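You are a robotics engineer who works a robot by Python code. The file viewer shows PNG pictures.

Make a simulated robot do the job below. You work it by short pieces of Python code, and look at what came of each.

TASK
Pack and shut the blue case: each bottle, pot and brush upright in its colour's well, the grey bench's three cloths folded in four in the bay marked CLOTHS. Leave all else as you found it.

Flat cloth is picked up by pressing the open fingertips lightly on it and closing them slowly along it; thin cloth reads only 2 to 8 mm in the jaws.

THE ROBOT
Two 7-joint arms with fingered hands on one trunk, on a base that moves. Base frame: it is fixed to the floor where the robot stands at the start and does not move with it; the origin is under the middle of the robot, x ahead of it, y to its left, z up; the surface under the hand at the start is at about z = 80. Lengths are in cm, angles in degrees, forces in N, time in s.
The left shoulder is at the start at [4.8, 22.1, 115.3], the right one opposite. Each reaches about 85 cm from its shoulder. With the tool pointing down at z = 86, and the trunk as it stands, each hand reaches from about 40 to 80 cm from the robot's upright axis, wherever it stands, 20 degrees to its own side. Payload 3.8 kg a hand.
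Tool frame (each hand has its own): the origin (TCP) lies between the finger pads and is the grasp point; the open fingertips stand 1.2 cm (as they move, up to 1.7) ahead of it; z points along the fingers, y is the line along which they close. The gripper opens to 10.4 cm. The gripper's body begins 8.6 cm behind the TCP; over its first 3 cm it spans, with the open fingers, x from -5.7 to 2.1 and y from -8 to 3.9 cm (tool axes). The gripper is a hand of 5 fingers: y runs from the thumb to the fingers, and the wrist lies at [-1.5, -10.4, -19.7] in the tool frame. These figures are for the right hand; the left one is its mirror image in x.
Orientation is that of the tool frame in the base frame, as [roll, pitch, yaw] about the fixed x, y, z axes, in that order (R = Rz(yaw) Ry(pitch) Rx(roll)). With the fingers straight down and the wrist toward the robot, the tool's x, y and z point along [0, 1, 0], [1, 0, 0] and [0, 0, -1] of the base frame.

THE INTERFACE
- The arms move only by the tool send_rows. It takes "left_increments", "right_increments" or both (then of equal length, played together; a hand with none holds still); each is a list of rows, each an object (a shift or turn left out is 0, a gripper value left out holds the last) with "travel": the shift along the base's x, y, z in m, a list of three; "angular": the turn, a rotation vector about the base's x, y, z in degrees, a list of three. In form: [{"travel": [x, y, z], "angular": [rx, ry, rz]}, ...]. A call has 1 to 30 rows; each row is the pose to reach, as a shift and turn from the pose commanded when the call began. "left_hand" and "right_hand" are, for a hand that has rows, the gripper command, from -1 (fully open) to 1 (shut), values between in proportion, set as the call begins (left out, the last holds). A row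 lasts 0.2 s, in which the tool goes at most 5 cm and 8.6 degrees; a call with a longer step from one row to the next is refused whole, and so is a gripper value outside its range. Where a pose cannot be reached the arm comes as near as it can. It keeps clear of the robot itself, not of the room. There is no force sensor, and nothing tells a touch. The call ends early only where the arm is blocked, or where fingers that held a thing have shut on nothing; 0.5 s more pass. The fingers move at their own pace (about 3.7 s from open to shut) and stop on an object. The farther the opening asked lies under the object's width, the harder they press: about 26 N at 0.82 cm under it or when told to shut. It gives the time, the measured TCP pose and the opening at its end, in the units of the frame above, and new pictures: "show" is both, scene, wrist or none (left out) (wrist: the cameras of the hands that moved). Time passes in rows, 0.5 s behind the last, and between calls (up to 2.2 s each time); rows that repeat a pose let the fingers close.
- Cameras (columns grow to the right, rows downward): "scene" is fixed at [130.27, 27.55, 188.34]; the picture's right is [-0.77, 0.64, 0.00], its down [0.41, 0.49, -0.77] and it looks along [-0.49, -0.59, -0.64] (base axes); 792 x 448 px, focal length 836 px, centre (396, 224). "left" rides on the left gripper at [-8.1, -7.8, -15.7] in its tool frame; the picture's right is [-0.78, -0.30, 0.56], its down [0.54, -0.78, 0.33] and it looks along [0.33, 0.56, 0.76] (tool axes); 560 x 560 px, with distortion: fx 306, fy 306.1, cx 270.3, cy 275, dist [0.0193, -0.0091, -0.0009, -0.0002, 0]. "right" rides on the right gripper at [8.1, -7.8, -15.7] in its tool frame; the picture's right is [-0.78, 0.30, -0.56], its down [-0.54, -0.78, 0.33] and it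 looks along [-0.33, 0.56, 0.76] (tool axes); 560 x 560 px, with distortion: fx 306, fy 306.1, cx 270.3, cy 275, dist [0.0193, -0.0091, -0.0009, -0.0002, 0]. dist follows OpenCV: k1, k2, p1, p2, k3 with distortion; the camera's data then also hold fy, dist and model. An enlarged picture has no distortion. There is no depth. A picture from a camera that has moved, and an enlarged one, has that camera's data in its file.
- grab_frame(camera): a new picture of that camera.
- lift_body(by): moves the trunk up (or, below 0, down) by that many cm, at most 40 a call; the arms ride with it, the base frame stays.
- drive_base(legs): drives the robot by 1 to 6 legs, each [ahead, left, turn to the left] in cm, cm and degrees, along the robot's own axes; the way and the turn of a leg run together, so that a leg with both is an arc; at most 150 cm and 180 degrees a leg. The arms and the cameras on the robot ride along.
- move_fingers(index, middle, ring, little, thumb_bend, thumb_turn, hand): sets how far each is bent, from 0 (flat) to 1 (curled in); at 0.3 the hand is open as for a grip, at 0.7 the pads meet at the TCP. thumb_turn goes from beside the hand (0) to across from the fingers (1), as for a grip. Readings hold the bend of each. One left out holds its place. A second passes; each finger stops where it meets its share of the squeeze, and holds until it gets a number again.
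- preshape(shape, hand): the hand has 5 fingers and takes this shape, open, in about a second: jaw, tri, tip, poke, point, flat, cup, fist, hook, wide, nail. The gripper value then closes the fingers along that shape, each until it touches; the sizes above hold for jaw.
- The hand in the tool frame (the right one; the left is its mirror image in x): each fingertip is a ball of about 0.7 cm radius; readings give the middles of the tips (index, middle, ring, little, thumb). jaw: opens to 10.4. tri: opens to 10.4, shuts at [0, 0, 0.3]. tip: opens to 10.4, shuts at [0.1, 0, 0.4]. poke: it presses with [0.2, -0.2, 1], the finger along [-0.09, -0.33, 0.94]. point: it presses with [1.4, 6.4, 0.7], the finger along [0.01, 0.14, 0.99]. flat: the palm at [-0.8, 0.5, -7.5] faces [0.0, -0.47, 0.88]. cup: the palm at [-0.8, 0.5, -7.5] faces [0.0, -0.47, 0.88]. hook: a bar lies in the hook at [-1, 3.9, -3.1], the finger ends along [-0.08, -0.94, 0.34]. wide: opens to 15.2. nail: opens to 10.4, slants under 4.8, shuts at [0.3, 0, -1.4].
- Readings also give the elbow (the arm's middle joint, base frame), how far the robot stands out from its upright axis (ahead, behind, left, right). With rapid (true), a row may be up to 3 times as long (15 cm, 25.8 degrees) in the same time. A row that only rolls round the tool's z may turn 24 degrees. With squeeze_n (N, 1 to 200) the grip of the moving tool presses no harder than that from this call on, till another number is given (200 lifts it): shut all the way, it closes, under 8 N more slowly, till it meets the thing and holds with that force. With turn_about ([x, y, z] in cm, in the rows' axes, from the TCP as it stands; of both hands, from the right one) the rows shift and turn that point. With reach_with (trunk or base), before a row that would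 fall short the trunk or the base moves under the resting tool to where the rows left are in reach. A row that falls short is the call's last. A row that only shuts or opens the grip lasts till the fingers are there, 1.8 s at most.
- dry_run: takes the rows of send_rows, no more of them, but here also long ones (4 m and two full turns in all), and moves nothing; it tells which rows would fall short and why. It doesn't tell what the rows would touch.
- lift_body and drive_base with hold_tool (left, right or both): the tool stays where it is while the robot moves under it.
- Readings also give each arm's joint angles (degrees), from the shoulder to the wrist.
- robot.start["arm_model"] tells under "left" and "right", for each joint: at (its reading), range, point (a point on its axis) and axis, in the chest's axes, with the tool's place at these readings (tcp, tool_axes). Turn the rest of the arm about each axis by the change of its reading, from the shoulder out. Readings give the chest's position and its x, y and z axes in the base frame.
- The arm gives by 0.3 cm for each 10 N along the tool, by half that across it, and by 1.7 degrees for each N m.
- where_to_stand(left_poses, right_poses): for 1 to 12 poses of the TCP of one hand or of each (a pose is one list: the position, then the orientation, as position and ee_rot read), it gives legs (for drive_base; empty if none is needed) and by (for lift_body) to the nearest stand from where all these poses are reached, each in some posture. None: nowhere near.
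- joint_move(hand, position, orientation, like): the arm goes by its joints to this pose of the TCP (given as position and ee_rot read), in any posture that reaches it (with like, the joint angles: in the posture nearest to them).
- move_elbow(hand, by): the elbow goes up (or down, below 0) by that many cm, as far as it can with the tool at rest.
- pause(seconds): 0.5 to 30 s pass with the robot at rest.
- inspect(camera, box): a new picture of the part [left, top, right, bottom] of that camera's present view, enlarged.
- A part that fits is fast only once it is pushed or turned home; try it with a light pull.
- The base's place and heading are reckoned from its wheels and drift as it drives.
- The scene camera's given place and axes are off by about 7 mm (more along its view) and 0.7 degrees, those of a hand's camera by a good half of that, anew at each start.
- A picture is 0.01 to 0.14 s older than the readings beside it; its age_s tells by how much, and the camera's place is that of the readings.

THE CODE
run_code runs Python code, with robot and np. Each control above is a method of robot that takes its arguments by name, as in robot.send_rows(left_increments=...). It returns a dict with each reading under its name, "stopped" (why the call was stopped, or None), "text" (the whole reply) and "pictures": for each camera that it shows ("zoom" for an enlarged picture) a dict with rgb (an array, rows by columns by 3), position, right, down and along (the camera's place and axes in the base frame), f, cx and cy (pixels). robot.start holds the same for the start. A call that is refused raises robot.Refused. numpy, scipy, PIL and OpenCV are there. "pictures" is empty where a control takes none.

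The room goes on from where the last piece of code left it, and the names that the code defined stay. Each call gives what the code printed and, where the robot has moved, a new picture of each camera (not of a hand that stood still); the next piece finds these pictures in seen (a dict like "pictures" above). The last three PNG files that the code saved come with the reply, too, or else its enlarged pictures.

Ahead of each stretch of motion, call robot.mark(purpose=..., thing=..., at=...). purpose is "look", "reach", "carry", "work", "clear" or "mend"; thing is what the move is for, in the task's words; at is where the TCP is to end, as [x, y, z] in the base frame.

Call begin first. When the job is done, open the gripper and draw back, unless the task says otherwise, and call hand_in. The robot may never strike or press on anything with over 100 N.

Request:
begin()

```text
The code runs in /workdir/runs/start0.
time_s: 0.0
left_position: [52.95, -3.74, 120.02]
left_ee_rot: [179.9, -0.4, 90.1]
left_opening: 10.37
left_shape: jaw
left_bend: [0.3, 0.3, 0.3, 0.3, 0.3, 0.97]
left_fingertips: [[-0.61, 5.8, 0.22], [1.1, 5.91, 0.36], [2.8, 5.98, -0.02], [4.19, 5.68, -1.94], [-0.06, -5.87, 0.19]]
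left_joint angles: [118.7, 12.9, -74.5, 81.0, -107.7, 99.0, -115.6]
left_elbow: [31.69, 25.79, 126.5]
right_position: [42.5, -43.32, 121.33]
right_ee_rot: [179.7, 0.1, 90.3]
right_opening: 10.37
right_shape: jaw
right_bend: [0.3, 0.3, 0.3, 0.3, 0.3, 0.97]
right_fingertips: [[0.51, 5.78, 0.31], [-1.07, 5.98, 0.49], [-2.81, 5.88, -0.02], [-4.3, 5.69, -2.01], [-0.02, -5.95, 0.2]]
right_joint angles: [110.2, 85.3, -57.4, 102.0, 89.8, -98.1, 15.8]
right_elbow: [9.3, -51.0, 118.0]
trunk travel left (down, up): [-23.1, 22.5]
robot x, y, heading: [0.19, -0.11, 0.0]
stands out: [61.0, 32.0, 33.0, 57.0]
chest position: [0.93, -0.02, 115.84]
chest axes: [[0.991, 0.0, -0.1341], [0.0, 1.0, 0.0001], [0.1341, -0.0001, 0.991]]
at 0 s; pictures: scene, right, left
```

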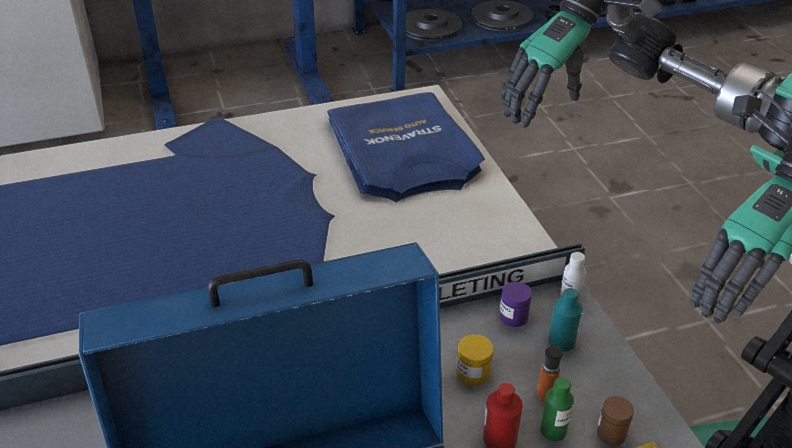

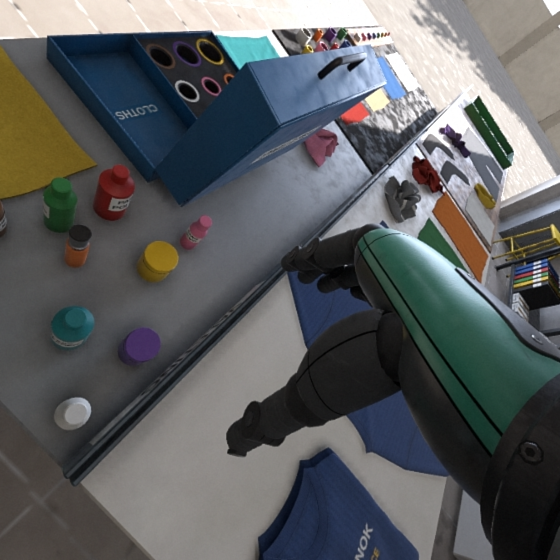

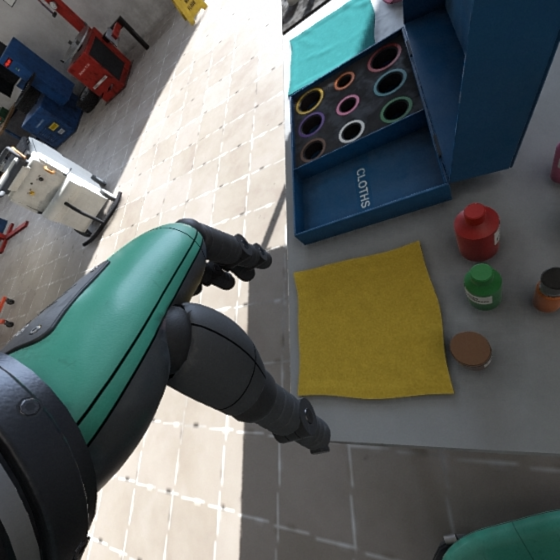

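```python
import json, time
from PIL import Image
s=robot.start
print(s.keys())
for k,v in s.items():
    if k not in('pictures','text'): print(k, v)
for c,p in s['pictures'].items():
    print(c,{k:(v if k!='rgb' else v.shape) for k,v in p.items()})
import os; print(os.listdir('.'))
for c in ['left','right','scene']:
    im=Image.fromarray(s['pictures'][c]['rgb']); im=im.resize((im.width*2,im.height*2),Image.LANCZOS); im.save(f's0_{c}.png')
```

```text
dict_keys(['stopped', 'text', 'time_s', 'left_position', 'left_ee_rot', 'left_opening', 'left_shape', 'left_bend', 'left_fingertips', 'left_joint angles', 'left_elbow', 'right_position', 'right_ee_rot', 'right_opening', 'right_shape', 'right_bend', 'right_fingertips', 'right_joint angles', 'right_elbow', 'trunk travel left (down, up)', 'robot x, y, heading', 'stands out', 'chest position', 'chest axes', 'pictures', 'arm_model'])
stopped None
time_s 0.0
left_position [52.95, -3.74, 120.02]
left_ee_rot [179.9, -0.4, 90.1]
left_opening 10.37
left_shape jaw
left_bend [0.3, 0.3, 0.3, 0.3, 0.3, 0.97]
left_fingertips [[-0.61, 5.8, 0.22], [1.1, 5.91, 0.36], [2.8, 5.98, -0.02], [4.19, 5.68, -1.94], [-0.06, -5.87, 0.19]]
left_joint angles [118.7, 12.9, -74.5, 81.0, -107.7, 99.0, -115.6]
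left_elbow [31.69, 25.79, 126.5]
right_position [42.5, -43.32, 121.33]
right_ee_rot [179.7, 0.1, 90.3]
right_opening 10.37
right_shape jaw
right_bend [0.3, 0.3, 0.3, 0.3, 0.3, 0.97]
right_fingertips [[0.51, 5.78, 0.31], [-1.07, 5.98, 0.49], [-2.81, 5.88, -0.02], [-4.3, 5.69, -2.01], [-0.02, -5.95, 0.2]]
right_joint angles [110.2, 85.3, -57.4, 102.0, 89.8, -98.1, 15.8]
right_elbow [9.3, -51.0, 118.0]
trunk travel left (down, up) [-23.1, 22.5]
robot x, y, heading [0.19, -0.11, 0.0]
stands out [61.0, 32.0, 33.0, 57.0]
chest position [0.93, -0.02, 115.84]
chest axes [[0.991, 0.0, -0.1341], [0.0, 1.0, 0.0001], [0.1341, -0.0001, 0.991]]
arm_model {'left': {'at': [118.7, 12.88, -74.5, 80.97, -107.72, 99.04, -115.59], 'range': [[-66.0, 170.0], [-23.0, 147.0], [-147.0, 147.0], [2.0, 144.0], [-164.0, 164.0], [-115.0, 115.0], [-172.0, 172.0]], 'point': [[3.97, 15.22, 0.02], [3.97, 22.12, 0.02], [11.46, 24.08, 4.12], [29.11, 25.86, 14.7], [33.61, 17.57, 20.18], [37.92, -2.34, 29.26], [41.8, -2.31, 25.36]], 'axis': [[0.0, -1.0, 0.0001], [-0.4805, 0.0001, 0.877], [-0.855, -0.2229, -0.4684], [0.5152, -0.2607, -0.8164], [-0.1933, 0.8927, -0.407], [0.6386, 0.4294, 0.6386], [-0.7052, -0.0055, 0.7089]], 'slides': [False, False, False, False, False, False, False], 'tcp': [50.97, -3.71, 11.14], 'tool_axes': [[-0.002, 1.0, 0.0059], [0.9906, 0.0011, 0.1366], [0.1366, 0.0061, -0.9906]]}, 'right': {'at': [110.22, 85.27, -57.4, 102.02, 89.77, -98.08, 15.8], 'range': [[-66.0, 170.0], [-23.0, 147.0], [-147.0, 147.0], [2.0, 144.0], [-164.0, 164.0], [-115.0, 115.0], [-172.0, 172.0]], 'point': [[3.97, -15.19, 0.02], [3.97, -22.1, 0.03], [4.65, -30.83, 0.28], [8.01, -50.99, 3.22], [14.6, -50.94, 11.9], [27.36, -44.8, 29.13], [31.26, -44.79, 25.24]], 'axis': [[0.0, -1.0, 0.0001], [0.3459, -0.0001, -0.9383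], [0.0773, -0.9966, 0.0286], [-0.7952, -0.0443, 0.6047], [0.5721, 0.2755, 0.7725], [0.1976, -0.9605, 0.1961], [0.7077, 0.0014, -0.7065]], 'slides': [False, False, False, False, False, False, False], 'tcp': [40.46, -43.29, 11.05], 'tool_axes': [[-0.0054, 1.0, -0.0035], [0.9901, 0.0059, 0.1401], [0.1401, -0.0027, -0.9901]]}}
scene {'position': array([130.27,  27.55, 188.34]), 'right': array([-0.7701,  0.638 ,  0.    ]), 'down': array([ 0.4098,  0.4947, -0.7664]), 'along': array([-0.4889, -0.5902, -0.6424]), 'f': 836.0, 'cx': 396.0, 'cy': 224.0, 'age_s': 0.034, 'rgb': (448, 792, 3)}
right {'position': array([ 34.65, -35.23, 137.  ]), 'right': array([ 0.2973, -0.7731,  0.5603]), 'down': array([-0.7719, -0.5401, -0.3354]), 'along': array([ 0.562 , -0.3328, -0.7574]), 'f': 306.0, 'cx': 270.3, 'cy': 275.0, 'fy': 306.1, 'dist': array([ 0.0193, -0.0091, -0.0009, -0.0002,  0.    ]), 'model': 'radial', 'age_s': 0.02, 'rgb': (560, 560, 3)}
left {'position': array([ 45.16, -11.89, 135.55]), 'right': array([-0.2941, -0.7729, -0.5623]), 'down': array([-0.7767,  0.5361, -0.3306]), 'along': array([ 0.557 ,  0.3394, -0.758 ]), 'f': 306.0, 'cx': 270.3, 'cy': 275.0, 'fy': 306.1, 'dist': array([ 0.0193, -0.0091, -0.0009, -0.0002,  0.    ]), 'model': 'radial', 'age_s': 0.043, 'rgb': (560, 560, 3)}
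['now.json', '.link', '.new', '.mark', '.shown', 'printed.txt', 'pics']
at 0 s; pictures: s0_left.png, s0_right.png, s0_scene.png
```

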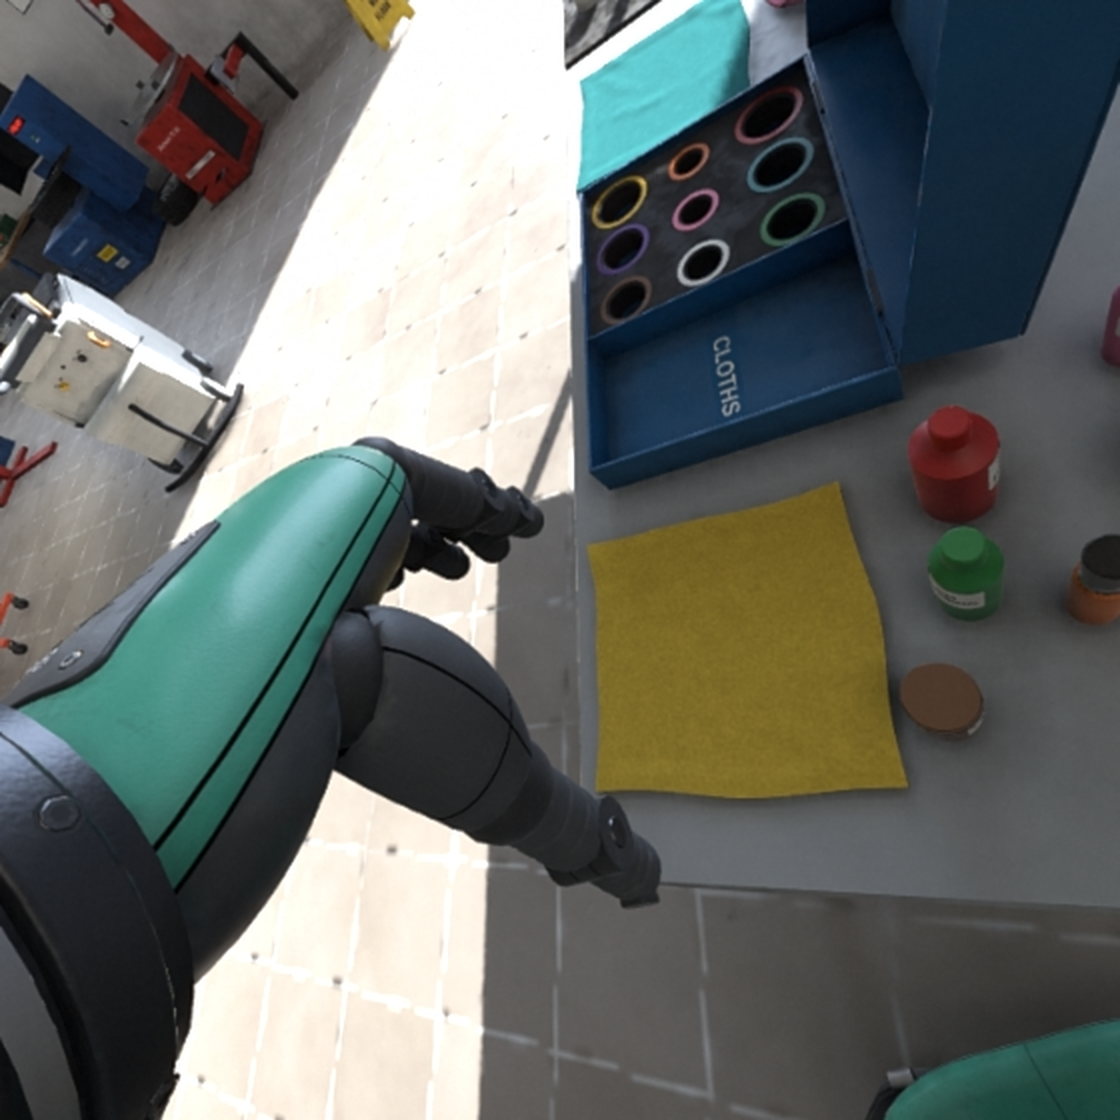

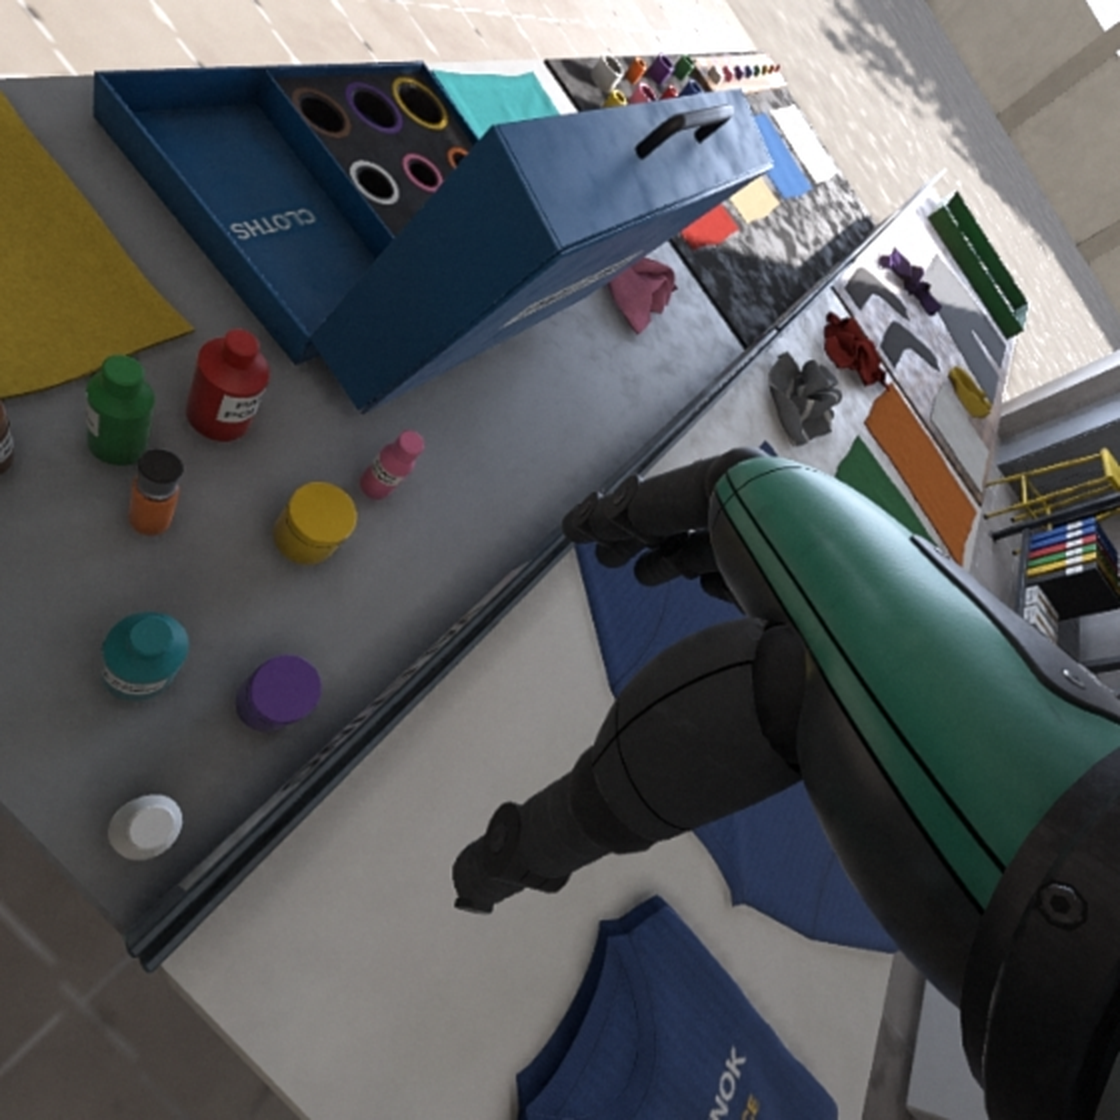

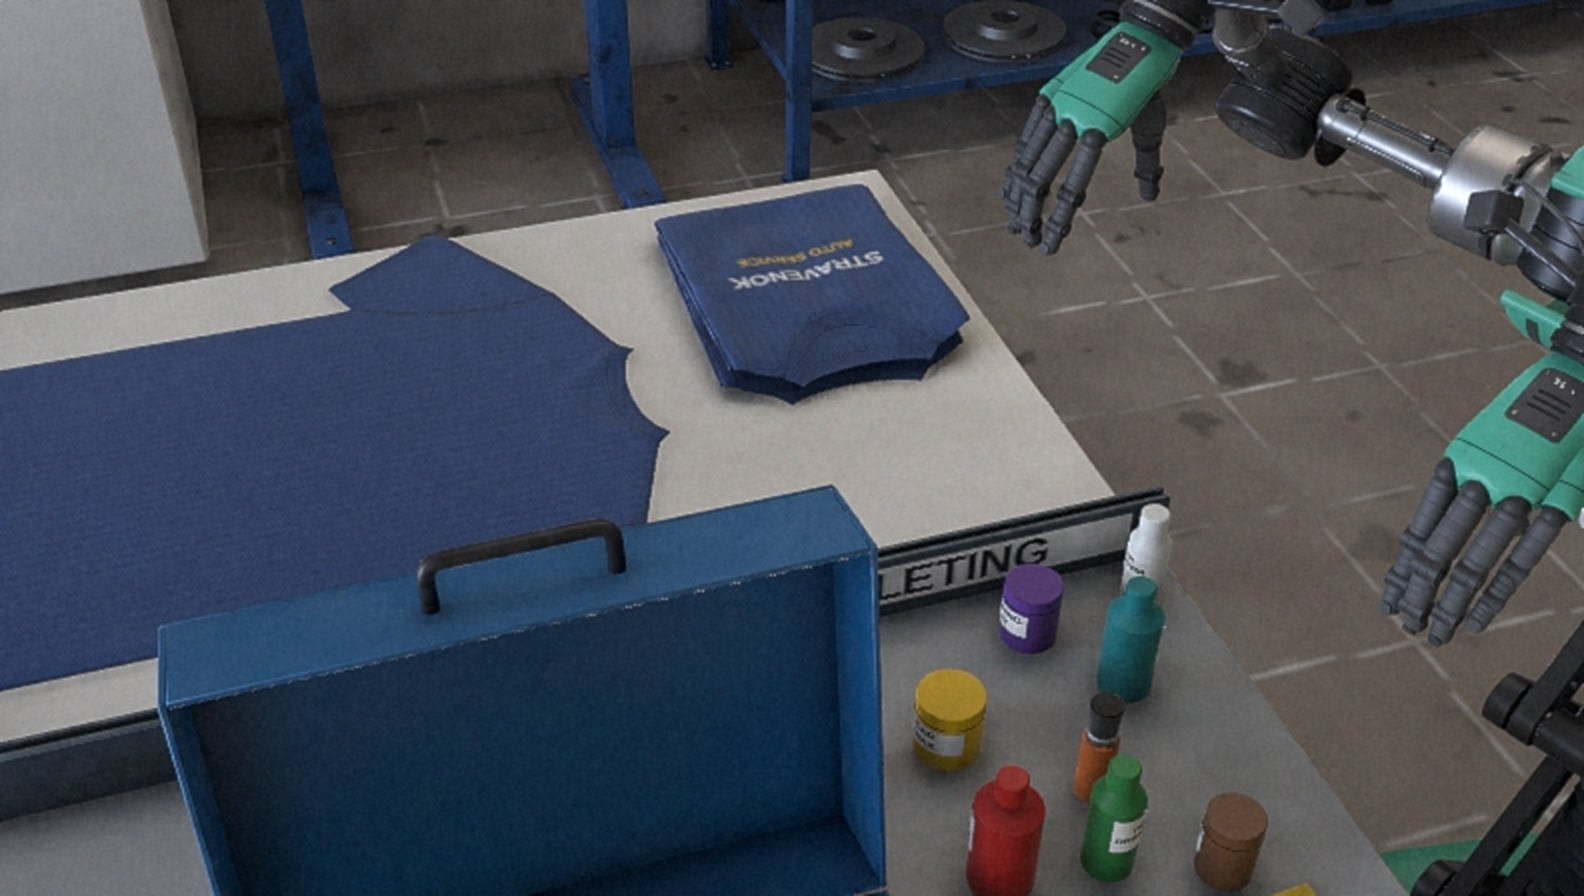

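```python
import cv2
from scipy.spatial.transform import Rotation as Rot
from PIL import Image, ImageDraw
np.set_printoptions(precision=2,suppress=True,linewidth=150)
def Kd(p):
    K=np.array([[p['f'],0,p['cx']],[0,p.get('fy',p['f']),p['cy']],[0,0,1.]])
    d=np.array(p['dist'],float) if p.get('dist') is not None else np.zeros(5)
    return K,d
def Rc(p): return np.array([p['right'],p['down'],p['along']],float)
def proj(p,P):
    P=np.atleast_2d(np.array(P,float)); K,d=Kd(p)
    c=(P-p['position'])@Rc(p).T
    z=np.where(c[:,2]>1e-3,c[:,2],np.nan)
    x=c[:,0]/z;y=c[:,1]/z;r2=x*x+y*y
    r2=np.where(r2<3.5,r2,np.nan)
    k=1+d[0]*r2+d[1]*r2*r2+d[4]*r2**3
    xd=x*k+2*d[2]*x*y+d[3]*(r2+2*x*x); yd=y*k+d[2]*(r2+2*y*y)+2*d[3]*x*y
    return np.stack([K[0,0]*xd+K[0,2],K[1,1]*yd+K[1,2]],1)
def ray(p,u,v):
    K,d=Kd(p)
    n=cv2.undistortPoints(np.array([[[u,v]]],float),K,d)[0,0]
    r=Rc(p).T@np.array([n[0],n[1],1.]); return r/np.linalg.norm(r)
def onz(p,u,v,z):
    r=ray(p,u,v); t=(z-p['position'][2])/r[2]; return p['position']+t*r
def tri(obs):
    A=np.zeros((3,3));b=np.zeros(3);rs=[]
    for p,u,v in obs:
        r=ray(p,u,v);M=np.eye(3)-np.outer(r,r);A+=M;b+=M@p['position'];rs.append((M,p['position']))
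    X=np.linalg.solve(A,b); return X,[round(float(np.linalg.norm(M@(X-o))),2) for M,o in rs]
def ortho(p,x0,x1,y0,y1,z,sc=8,grid=10,name=None):
    xs=np.arange(x0,x1,1/sc); ys=np.arange(y1,y0,-1/sc)
    X,Y=np.meshgrid(xs,ys)
    uv=proj(p,np.stack([X.ravel(),Y.ravel(),np.full(X.size,z)],1)); uv=np.nan_to_num(uv,nan=-10)
    im=cv2.remap(p['rgb'],uv[:,0].reshape(X.shape).astype('f4'),uv[:,1].reshape(X.shape).astype('f4'),cv2.INTER_CUBIC)
    if grid:
        I=Image.fromarray(im); D=ImageDraw.Draw(I,'RGBA')
        for x in np.arange(np.ceil(x0/grid)*grid,x1,grid):
            D.line([((x-x0)*sc,0),((x-x0)*sc,I.height)],fill=(255,255,255,70)); D.text(((x-x0)*sc+2,2),f'{x:.0f}',fill=(255,80,80,255))
        for y in np.arange(np.ceil(y0/grid)*grid,y1,grid):
            D.line([(0,(y1-y)*sc),(I.width,(y1-y)*sc)],fill=(255,255,255,70)); D.text((2,(y1-y)*sc+2),f'{y:.0f}',fill=(255,80,80,255))
        im=np.array(I)
    if name: Image.fromarray(im).save(name)
    return im
S0=s['pictures']
ortho(S0['left'],20,180,-60,70,80,7,name='o_left.png')
ortho(S0['right'],20,180,-60,70,80,7,name='o_right.png')
ortho(S0['scene'],20,180,-60,70,80,7,name='o_scene.png');
```

```text
at 0 s; pictures: o_left.png, o_right.png, o_scene.png
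```

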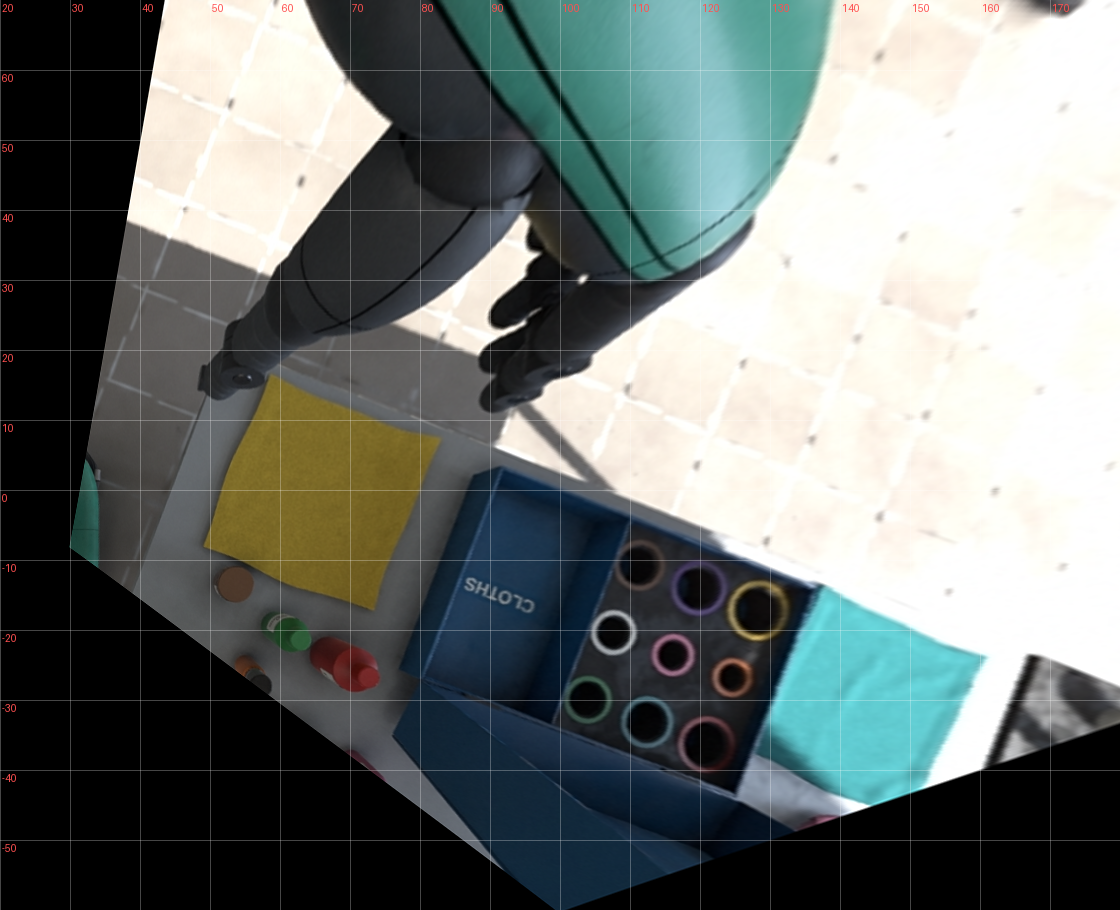

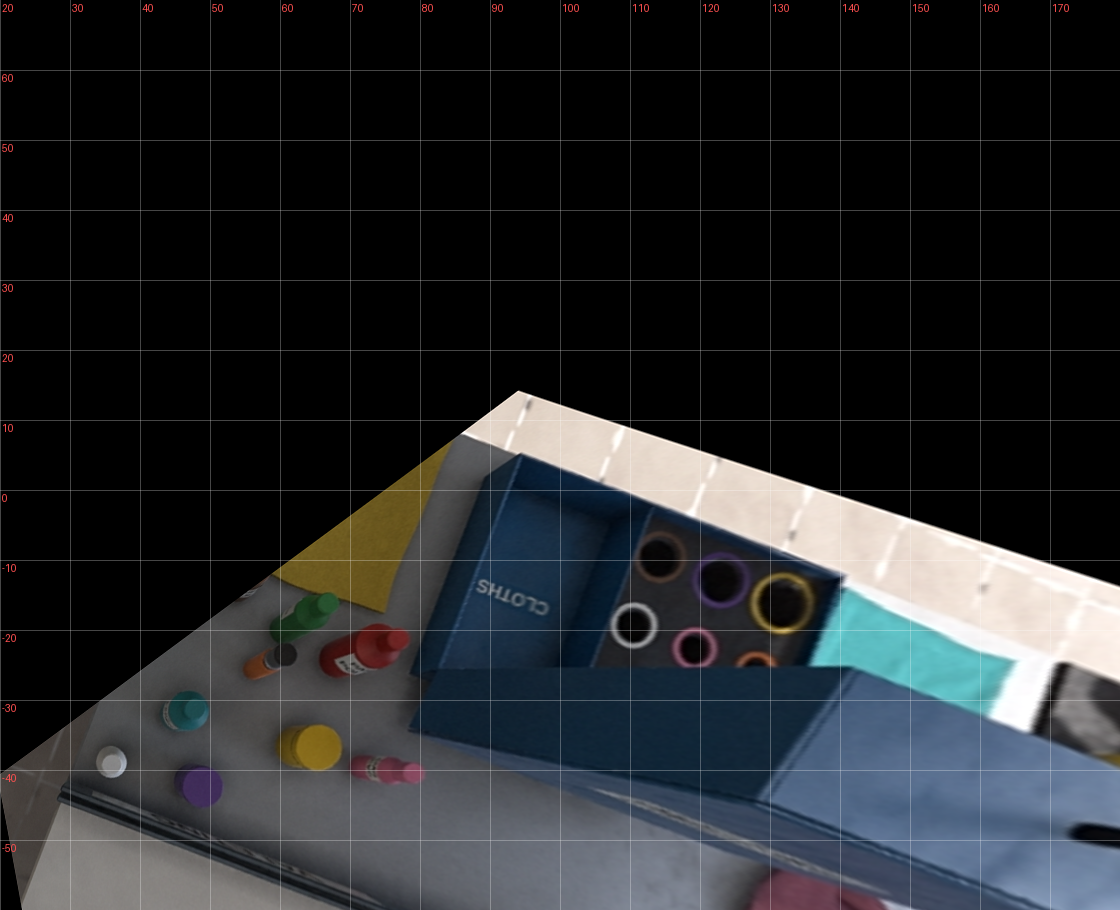

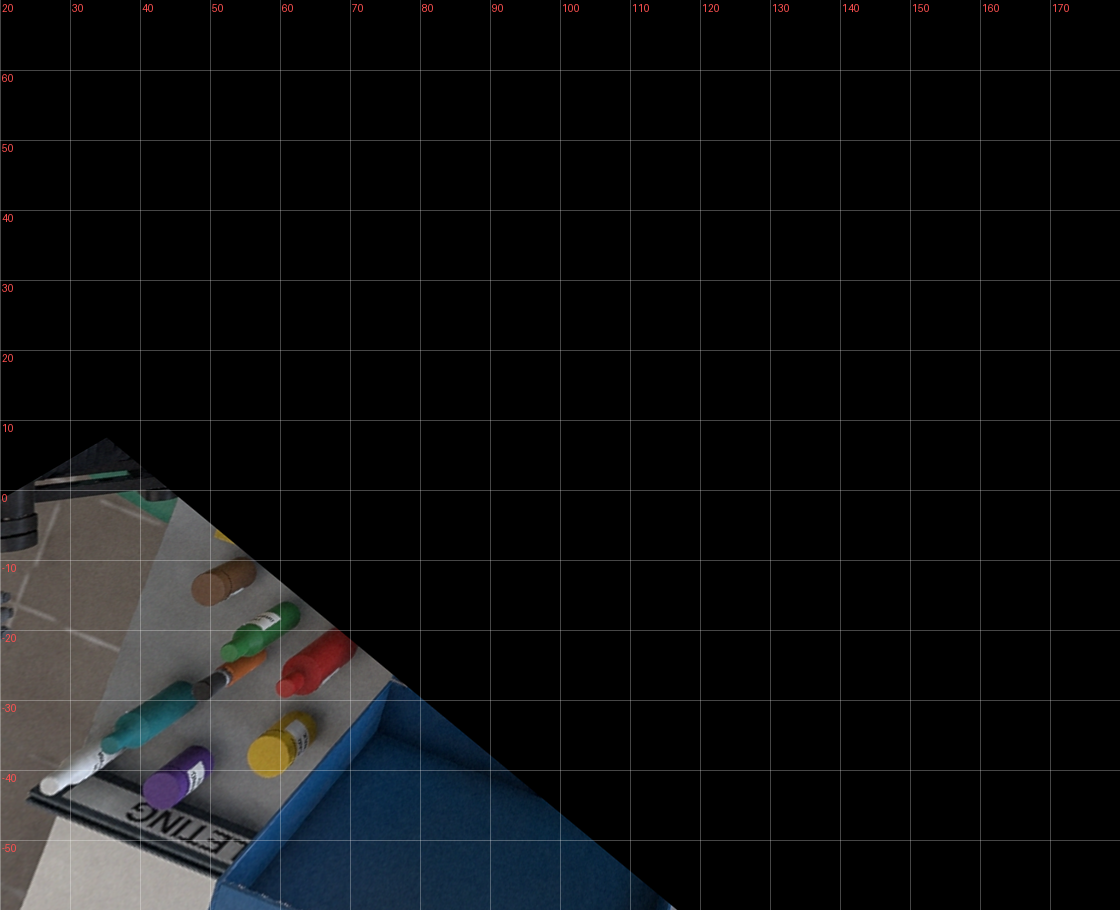

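```python
def zoom(cam,box,name=None):
    r=robot.inspect(camera=cam,box=box); p=r['pictures']['zoom']
    if name: Image.fromarray(p['rgb']).save(name)
    return p
zl1=zoom('left',[270,0,490,250],'zl1.png')
print({k:(v if k!='rgb' else v.shape) for k,v in zl1.items()})
zr1=zoom('right',[200,10,420,230],'zr1.png')
zr2=zoom('right',[0,140,240,440],'zr2.png')
for z in (zr1,zr2): print({k:(v if k!='rgb' else v.shape) for k,v in z.items()})
```

```text
{'position': array([ 45.16, -11.89, 135.55]), 'right': array([-0.29, -0.77, -0.56]), 'down': array([-0.78,  0.54, -0.33]), 'along': array([ 0.56,  0.34, -0.76]), 'f': 693.9, 'cx': 33.0, 'cy': 615.9, 'age_s': 0.043, 'rgb': (560, 560, 3)}
{'position': array([ 34.65, -35.23, 137.  ]), 'right': array([ 0.3 , -0.77,  0.56]), 'down': array([-0.77, -0.54, -0.34]), 'along': array([ 0.56, -0.33, -0.76]), 'f': 781.8, 'cx': 179.1, 'cy': 671.5, 'age_s': 0.02, 'rgb': (560, 560, 3)}
{'position': array([ 34.65, -35.23, 137.  ]), 'right': array([ 0.3 , -0.77,  0.56]), 'down': array([-0.77, -0.54, -0.34]), 'along': array([ 0.56, -0.33, -0.76]), 'f': 573.7, 'cx': 547.0, 'cy': 251.7, 'age_s': 0.02, 'rgb': (560, 560, 3)}
at 0 s; pictures: zl1.png, zr1.png, zr2.png
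```

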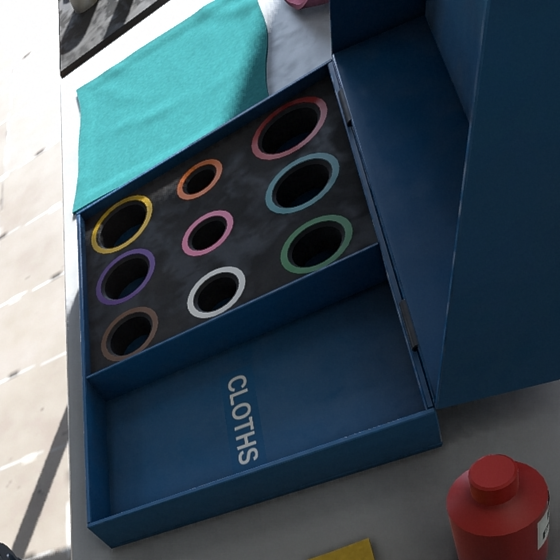

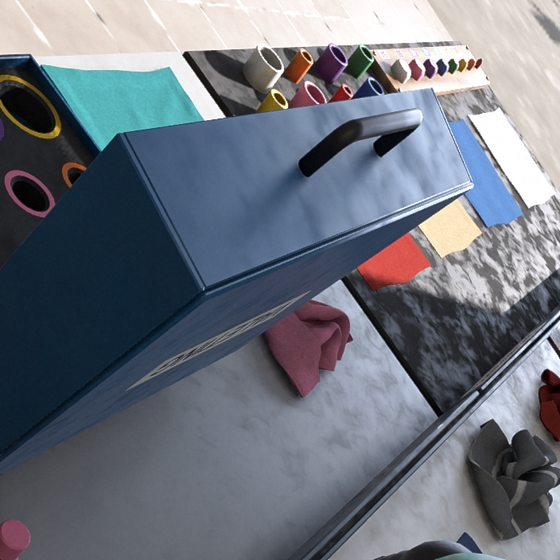

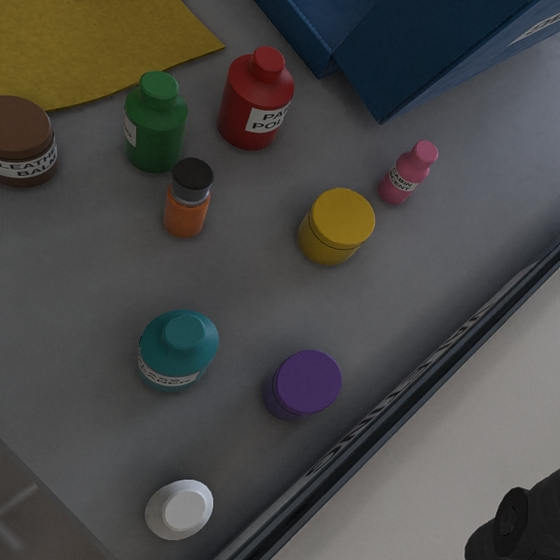

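```python
def mosaic(cam,box,k=3,name=None):
    """hi-res pinhole picture of the box of the camera's view, k times enlarged"""
    W,H=(792,448) if cam=='scene' else (560,560)
    tw,th=W/k*0.92,H/k*0.92
    l,t,r,b=box
    nx=max(1,int(np.ceil((r-l)/(tw*0.9)))); ny=max(1,int(np.ceil((b-t)/(th*0.9))))
    tiles=[]
    for i in range(nx):
        for j in range(ny):
            cx=l+(i+.5)*(r-l)/nx; cy=t+(j+.5)*(b-t)/ny
            x0=min(max(cx-tw/2,0),W-tw); y0=min(max(cy-th/2,0),H-th)
            tiles.append(robot.inspect(camera=cam,box=[int(x0),int(y0),int(x0+tw),int(y0+th)])['pictures']['zoom'])
    f0,c0x,c0y=(836,396,224) if cam=='scene' else (306,270.3,275)
    f=f0*k; cx=(c0x-l)*k; cy=(c0y-t)*k
    w,h=int((r-l)*k),int((b-t)*k)
    U,V=np.meshgrid(np.arange(w),np.arange(h)); xn=(U-cx)/f; yn=(V-cy)/f
    acc=np.zeros((h,w,3));ws=np.zeros((h,w))
    for z in tiles:
        mu=(xn*z['f']+z['cx']).astype('f4'); mv=(yn*z['f']+z['cy']).astype('f4')
        hh,ww=z['rgb'].shape[:2]
        wgt=np.clip(np.minimum(np.minimum(mu,ww-1-mu),np.minimum(mv,hh-1-mv)),0,30)
        acc+=cv2.remap(z['rgb'],mu,mv,cv2.INTER_CUBIC)*wgt[...,None]; ws+=wgt
    img=(acc/np.maximum(ws,1e-6)[...,None]).clip(0,255).astype('u1')
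    z=tiles[0]
    p=dict(position=z['position'],right=z['right'],down=z['down'],along=z['along'],f=f,cx=cx,cy=cy,rgb=img)
    if name: Image.fromarray(img).save(name)
    return p
t0=time.time()
ML=mosaic('left',[260,0,560,460],3,'ML.png')
MR=mosaic('right',[0,0,400,500],3,'MR.png')
MS=mosaic('scene',[400,220,700,448],4,'MS.png')
print(time.time()-t0)
```

```text
12.574670314788818
at 0 s; pictures: ML.png, MR.png, MS.png
```

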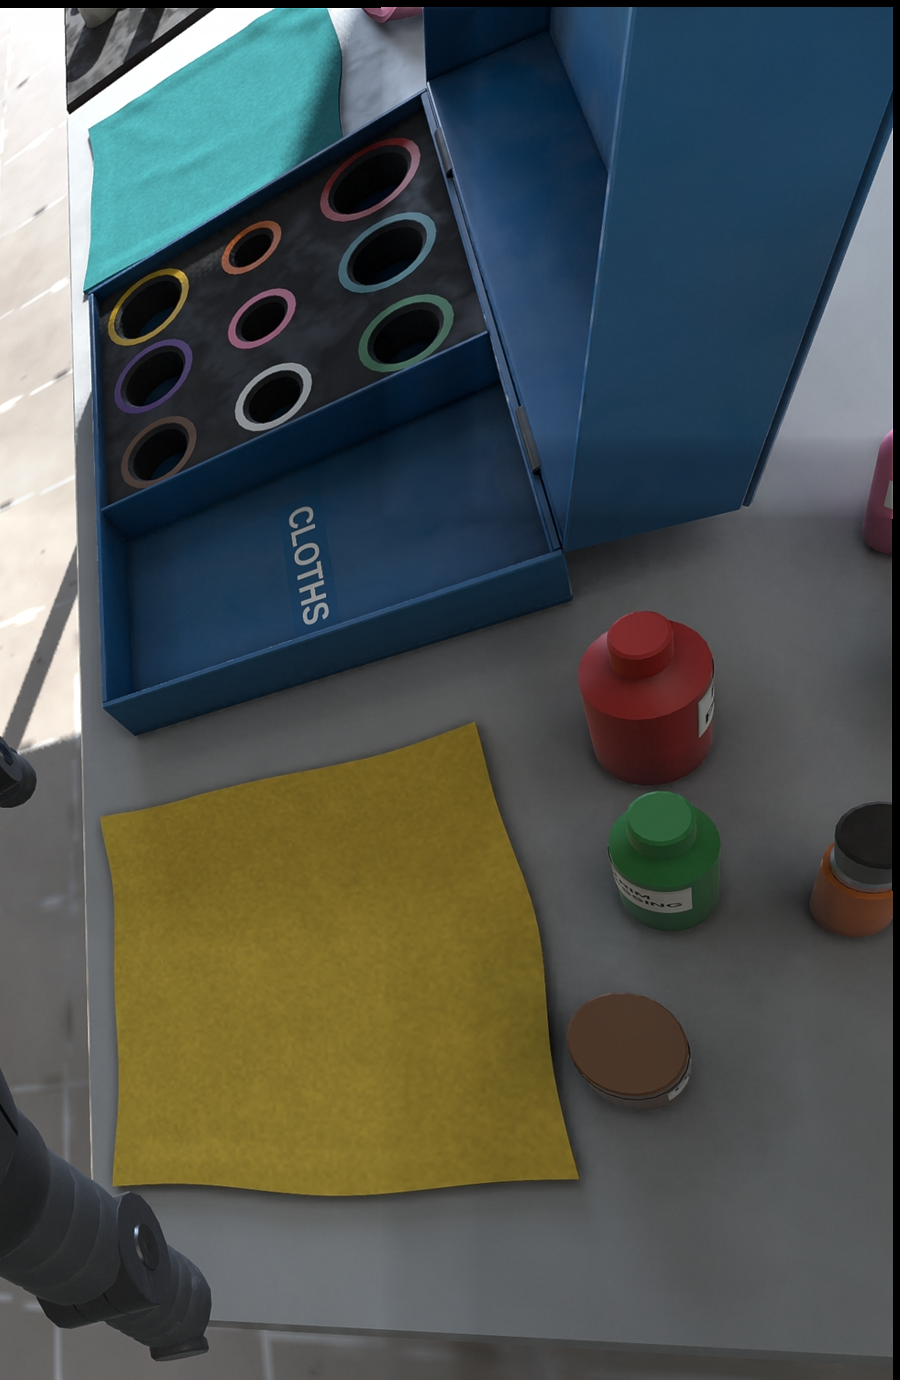

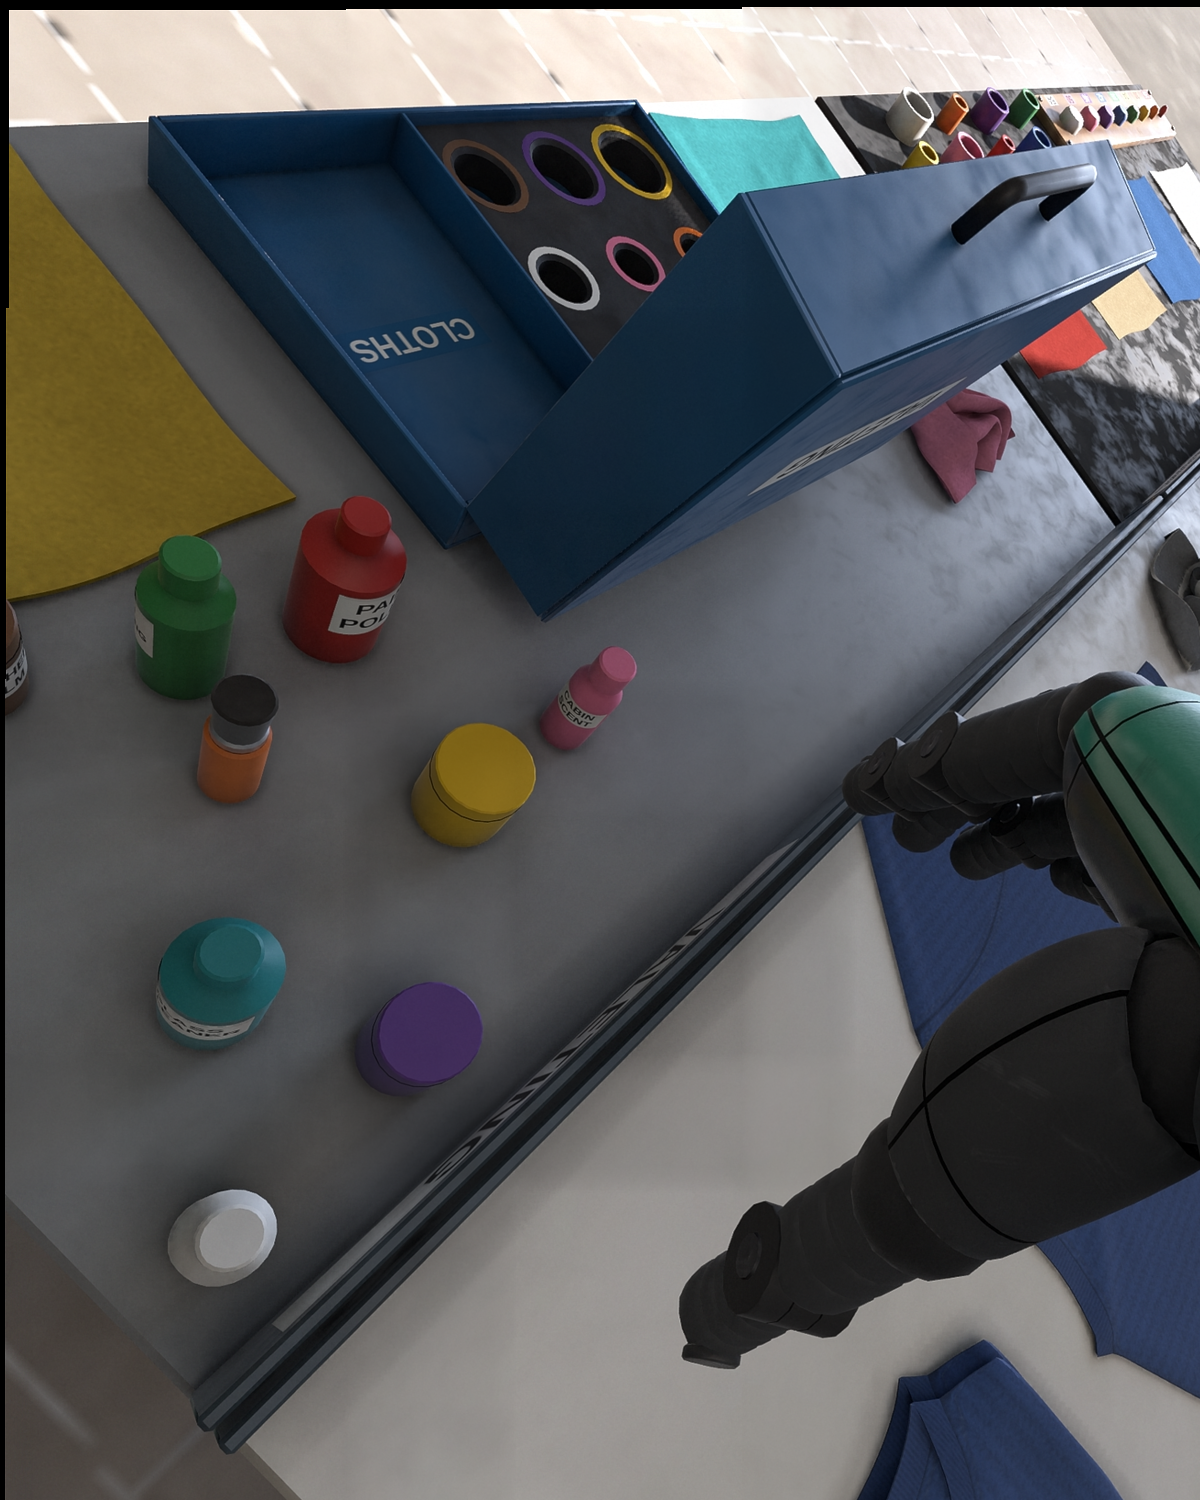

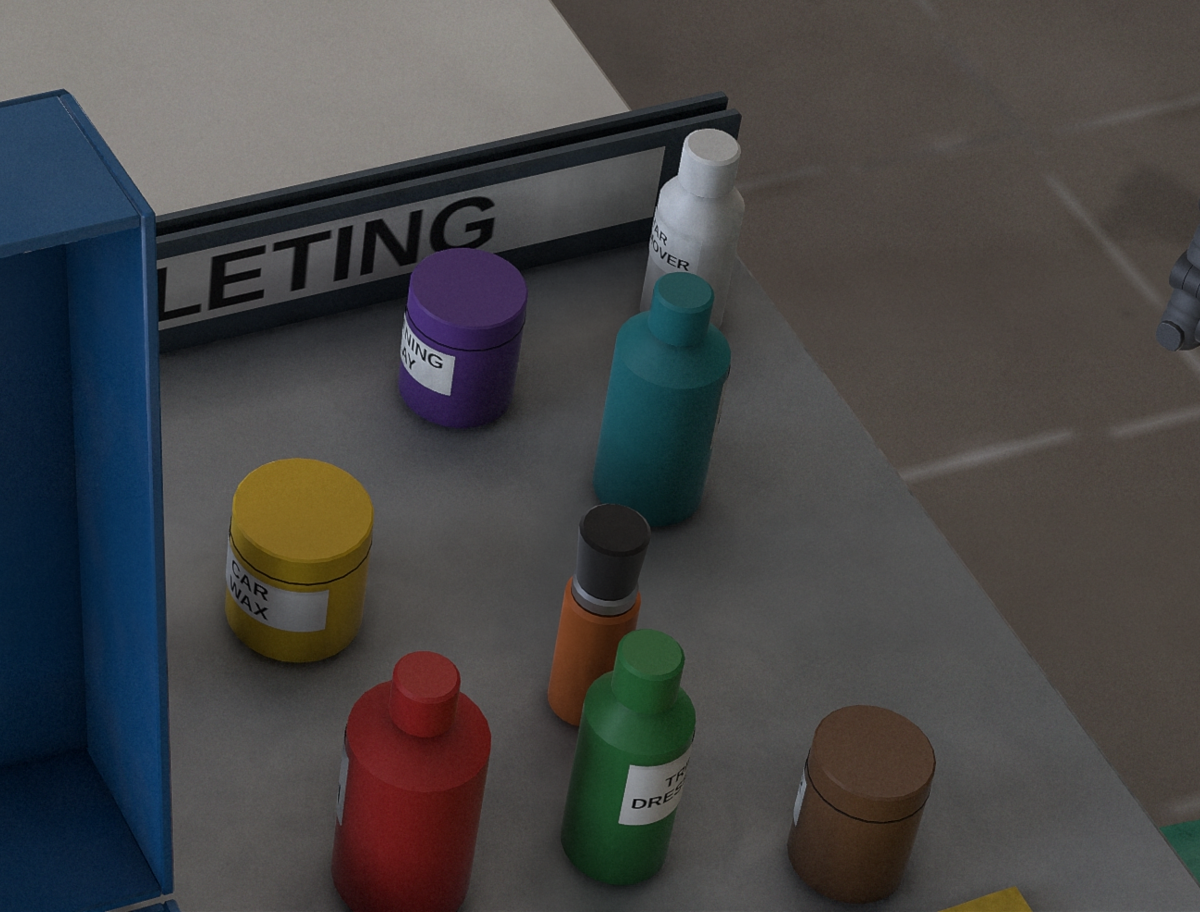

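```python
O={
'red':[(ML,641,635),(MR,366,517),(MS,426,677)],
'green':[(ML,660,817),(MR,190,558),(MS,650,654)],
'brown':[(ML,629,1044),(MS,873,752)],
'orange':[(ML,872,836),(MR,244,699),(MS,615,529)],
'yellow':[(MR,485,769),(MS,303,510)],
'teal':[(MR,230,951),(MS,683,293)],
'purple':[(MR,430,1033),(MS,468,288)],
'white':[(MR,232,1239),(MS,712,146)],
'ycorner':[(ML,474,723),(MR,296,497)],
'ycorner2':[(ML,578,1178),(MS,1016,887)],
'cb1':[(ML,135,735),(MR,149,183)],
'cb2':[(ML,572,598),(MR,444,548)],
'ct1':[(ML,104,706),(MR,151,118)],
'ct2':[(ML,562,549),(MR,467,506),(MS,176,902)],
'ct3':[(ML,90,293),(MR,637,101)],
'div':[(ML,104,511),(MR,404,113)],
'w_brown':[(ML,159,452),(MR,486,175)],
'w_purple':[(ML,154,376),(MR,565,168)],
'w_yellow':[(ML,149,307),(MR,632,161)],
'w_white':[(ML,274,397),(MR,564,278)],
'w_pink':[(ML,262,318),(MR,635,263)],
'lidback':[(ML,750,505),(MR,545,621)],
'lidtop1':[(MR,745,193),(MS,150,215)],
'lidtop2':[(MR,838,380),(MS,63,90)],
'rail':[(MR,200,1420),(MS,740,112)],
}
T={}
for k,o in O.items():
    X,e=tri(o);T[k]=X;print(k,X,e)
```

```text
red [ 67.72 -23.59  90.8 ] [0.63, 1.0, 0.93]
green [ 60.13 -19.27  90.14] [0.66, 0.91, 0.86]
brown [ 52.72 -13.02  83.91] [0.46, 0.46]
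orange [ 55.76 -24.82  89.06] [0.54, 0.95, 0.88]
yellow [ 62.   -35.77  85.16] [0.99, 0.99]
teal [ 45.01 -31.12  90.14] [0.92, 0.92]
purple [ 47.09 -40.88  84.62] [1.06, 1.06]
white [ 35.16 -37.8   88.08] [1.01, 1.01]
ycorner [ 73.99 -17.44  80.01] [0.76, 0.76]
ycorner2 [48.95 -7.54 77.64] [0.36, 0.36]
cb1 [88.38  1.96 79.86] [0.78, 0.78]
cb2 [ 77.73 -25.99  79.85] [0.7, 0.7]
ct1 [88.6   1.95 84.51] [0.7, 0.7]
ct2 [ 78.11 -25.67  84.16] [0.57, 1.13, 1.09]
ct3 [131.99 -13.97  83.66] [0.93, 0.93]
div [105.66  -5.1   84.49] [0.91, 0.91]
w_brown [108.19 -11.11  83.38] [0.84, 0.84]
w_purple [116.49 -14.23  83.21] [0.88, 0.88]
w_yellow [124.48 -17.27  83.25] [0.89, 0.89]
w_white [104.7  -20.23  83.34] [0.83, 0.83]
w_pink [112.85 -23.26  83.32] [0.81, 0.81]
lidback [ 74.83 -34.23  83.3 ] [0.82, 0.82]
lidtop1 [ 76.21 -30.61 114.38] [1.09, 1.09]
lidtop2 [ 73.09 -38.28 112.83] [0.96, 0.96]
rail [ 28.82 -40.93  84.36] [1.02, 1.02]
at 0 s; pictures: none, as the robot has not moved
```

```python
z1=zoom('scene',[560,250,792,448],'z1.png')
z2=zoom('left',[300,300,560,560],'z2.png')
z3=zoom('right',[280,90,370,180],'z3.png')
help(robot.dry_run); help(robot.send_rows); help(robot.where_to_stand); print([a for a in dir(robot) if not a.startswith('_')])
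```

```text
Help on function call in module __main__:

call(**given)

Help on function call in module __main__:

call(**given)

Help on function call in module __main__:

call(**given)

['Refused', 'start']
at 0 s; pictures: z1.png, z2.png, z3.png
```

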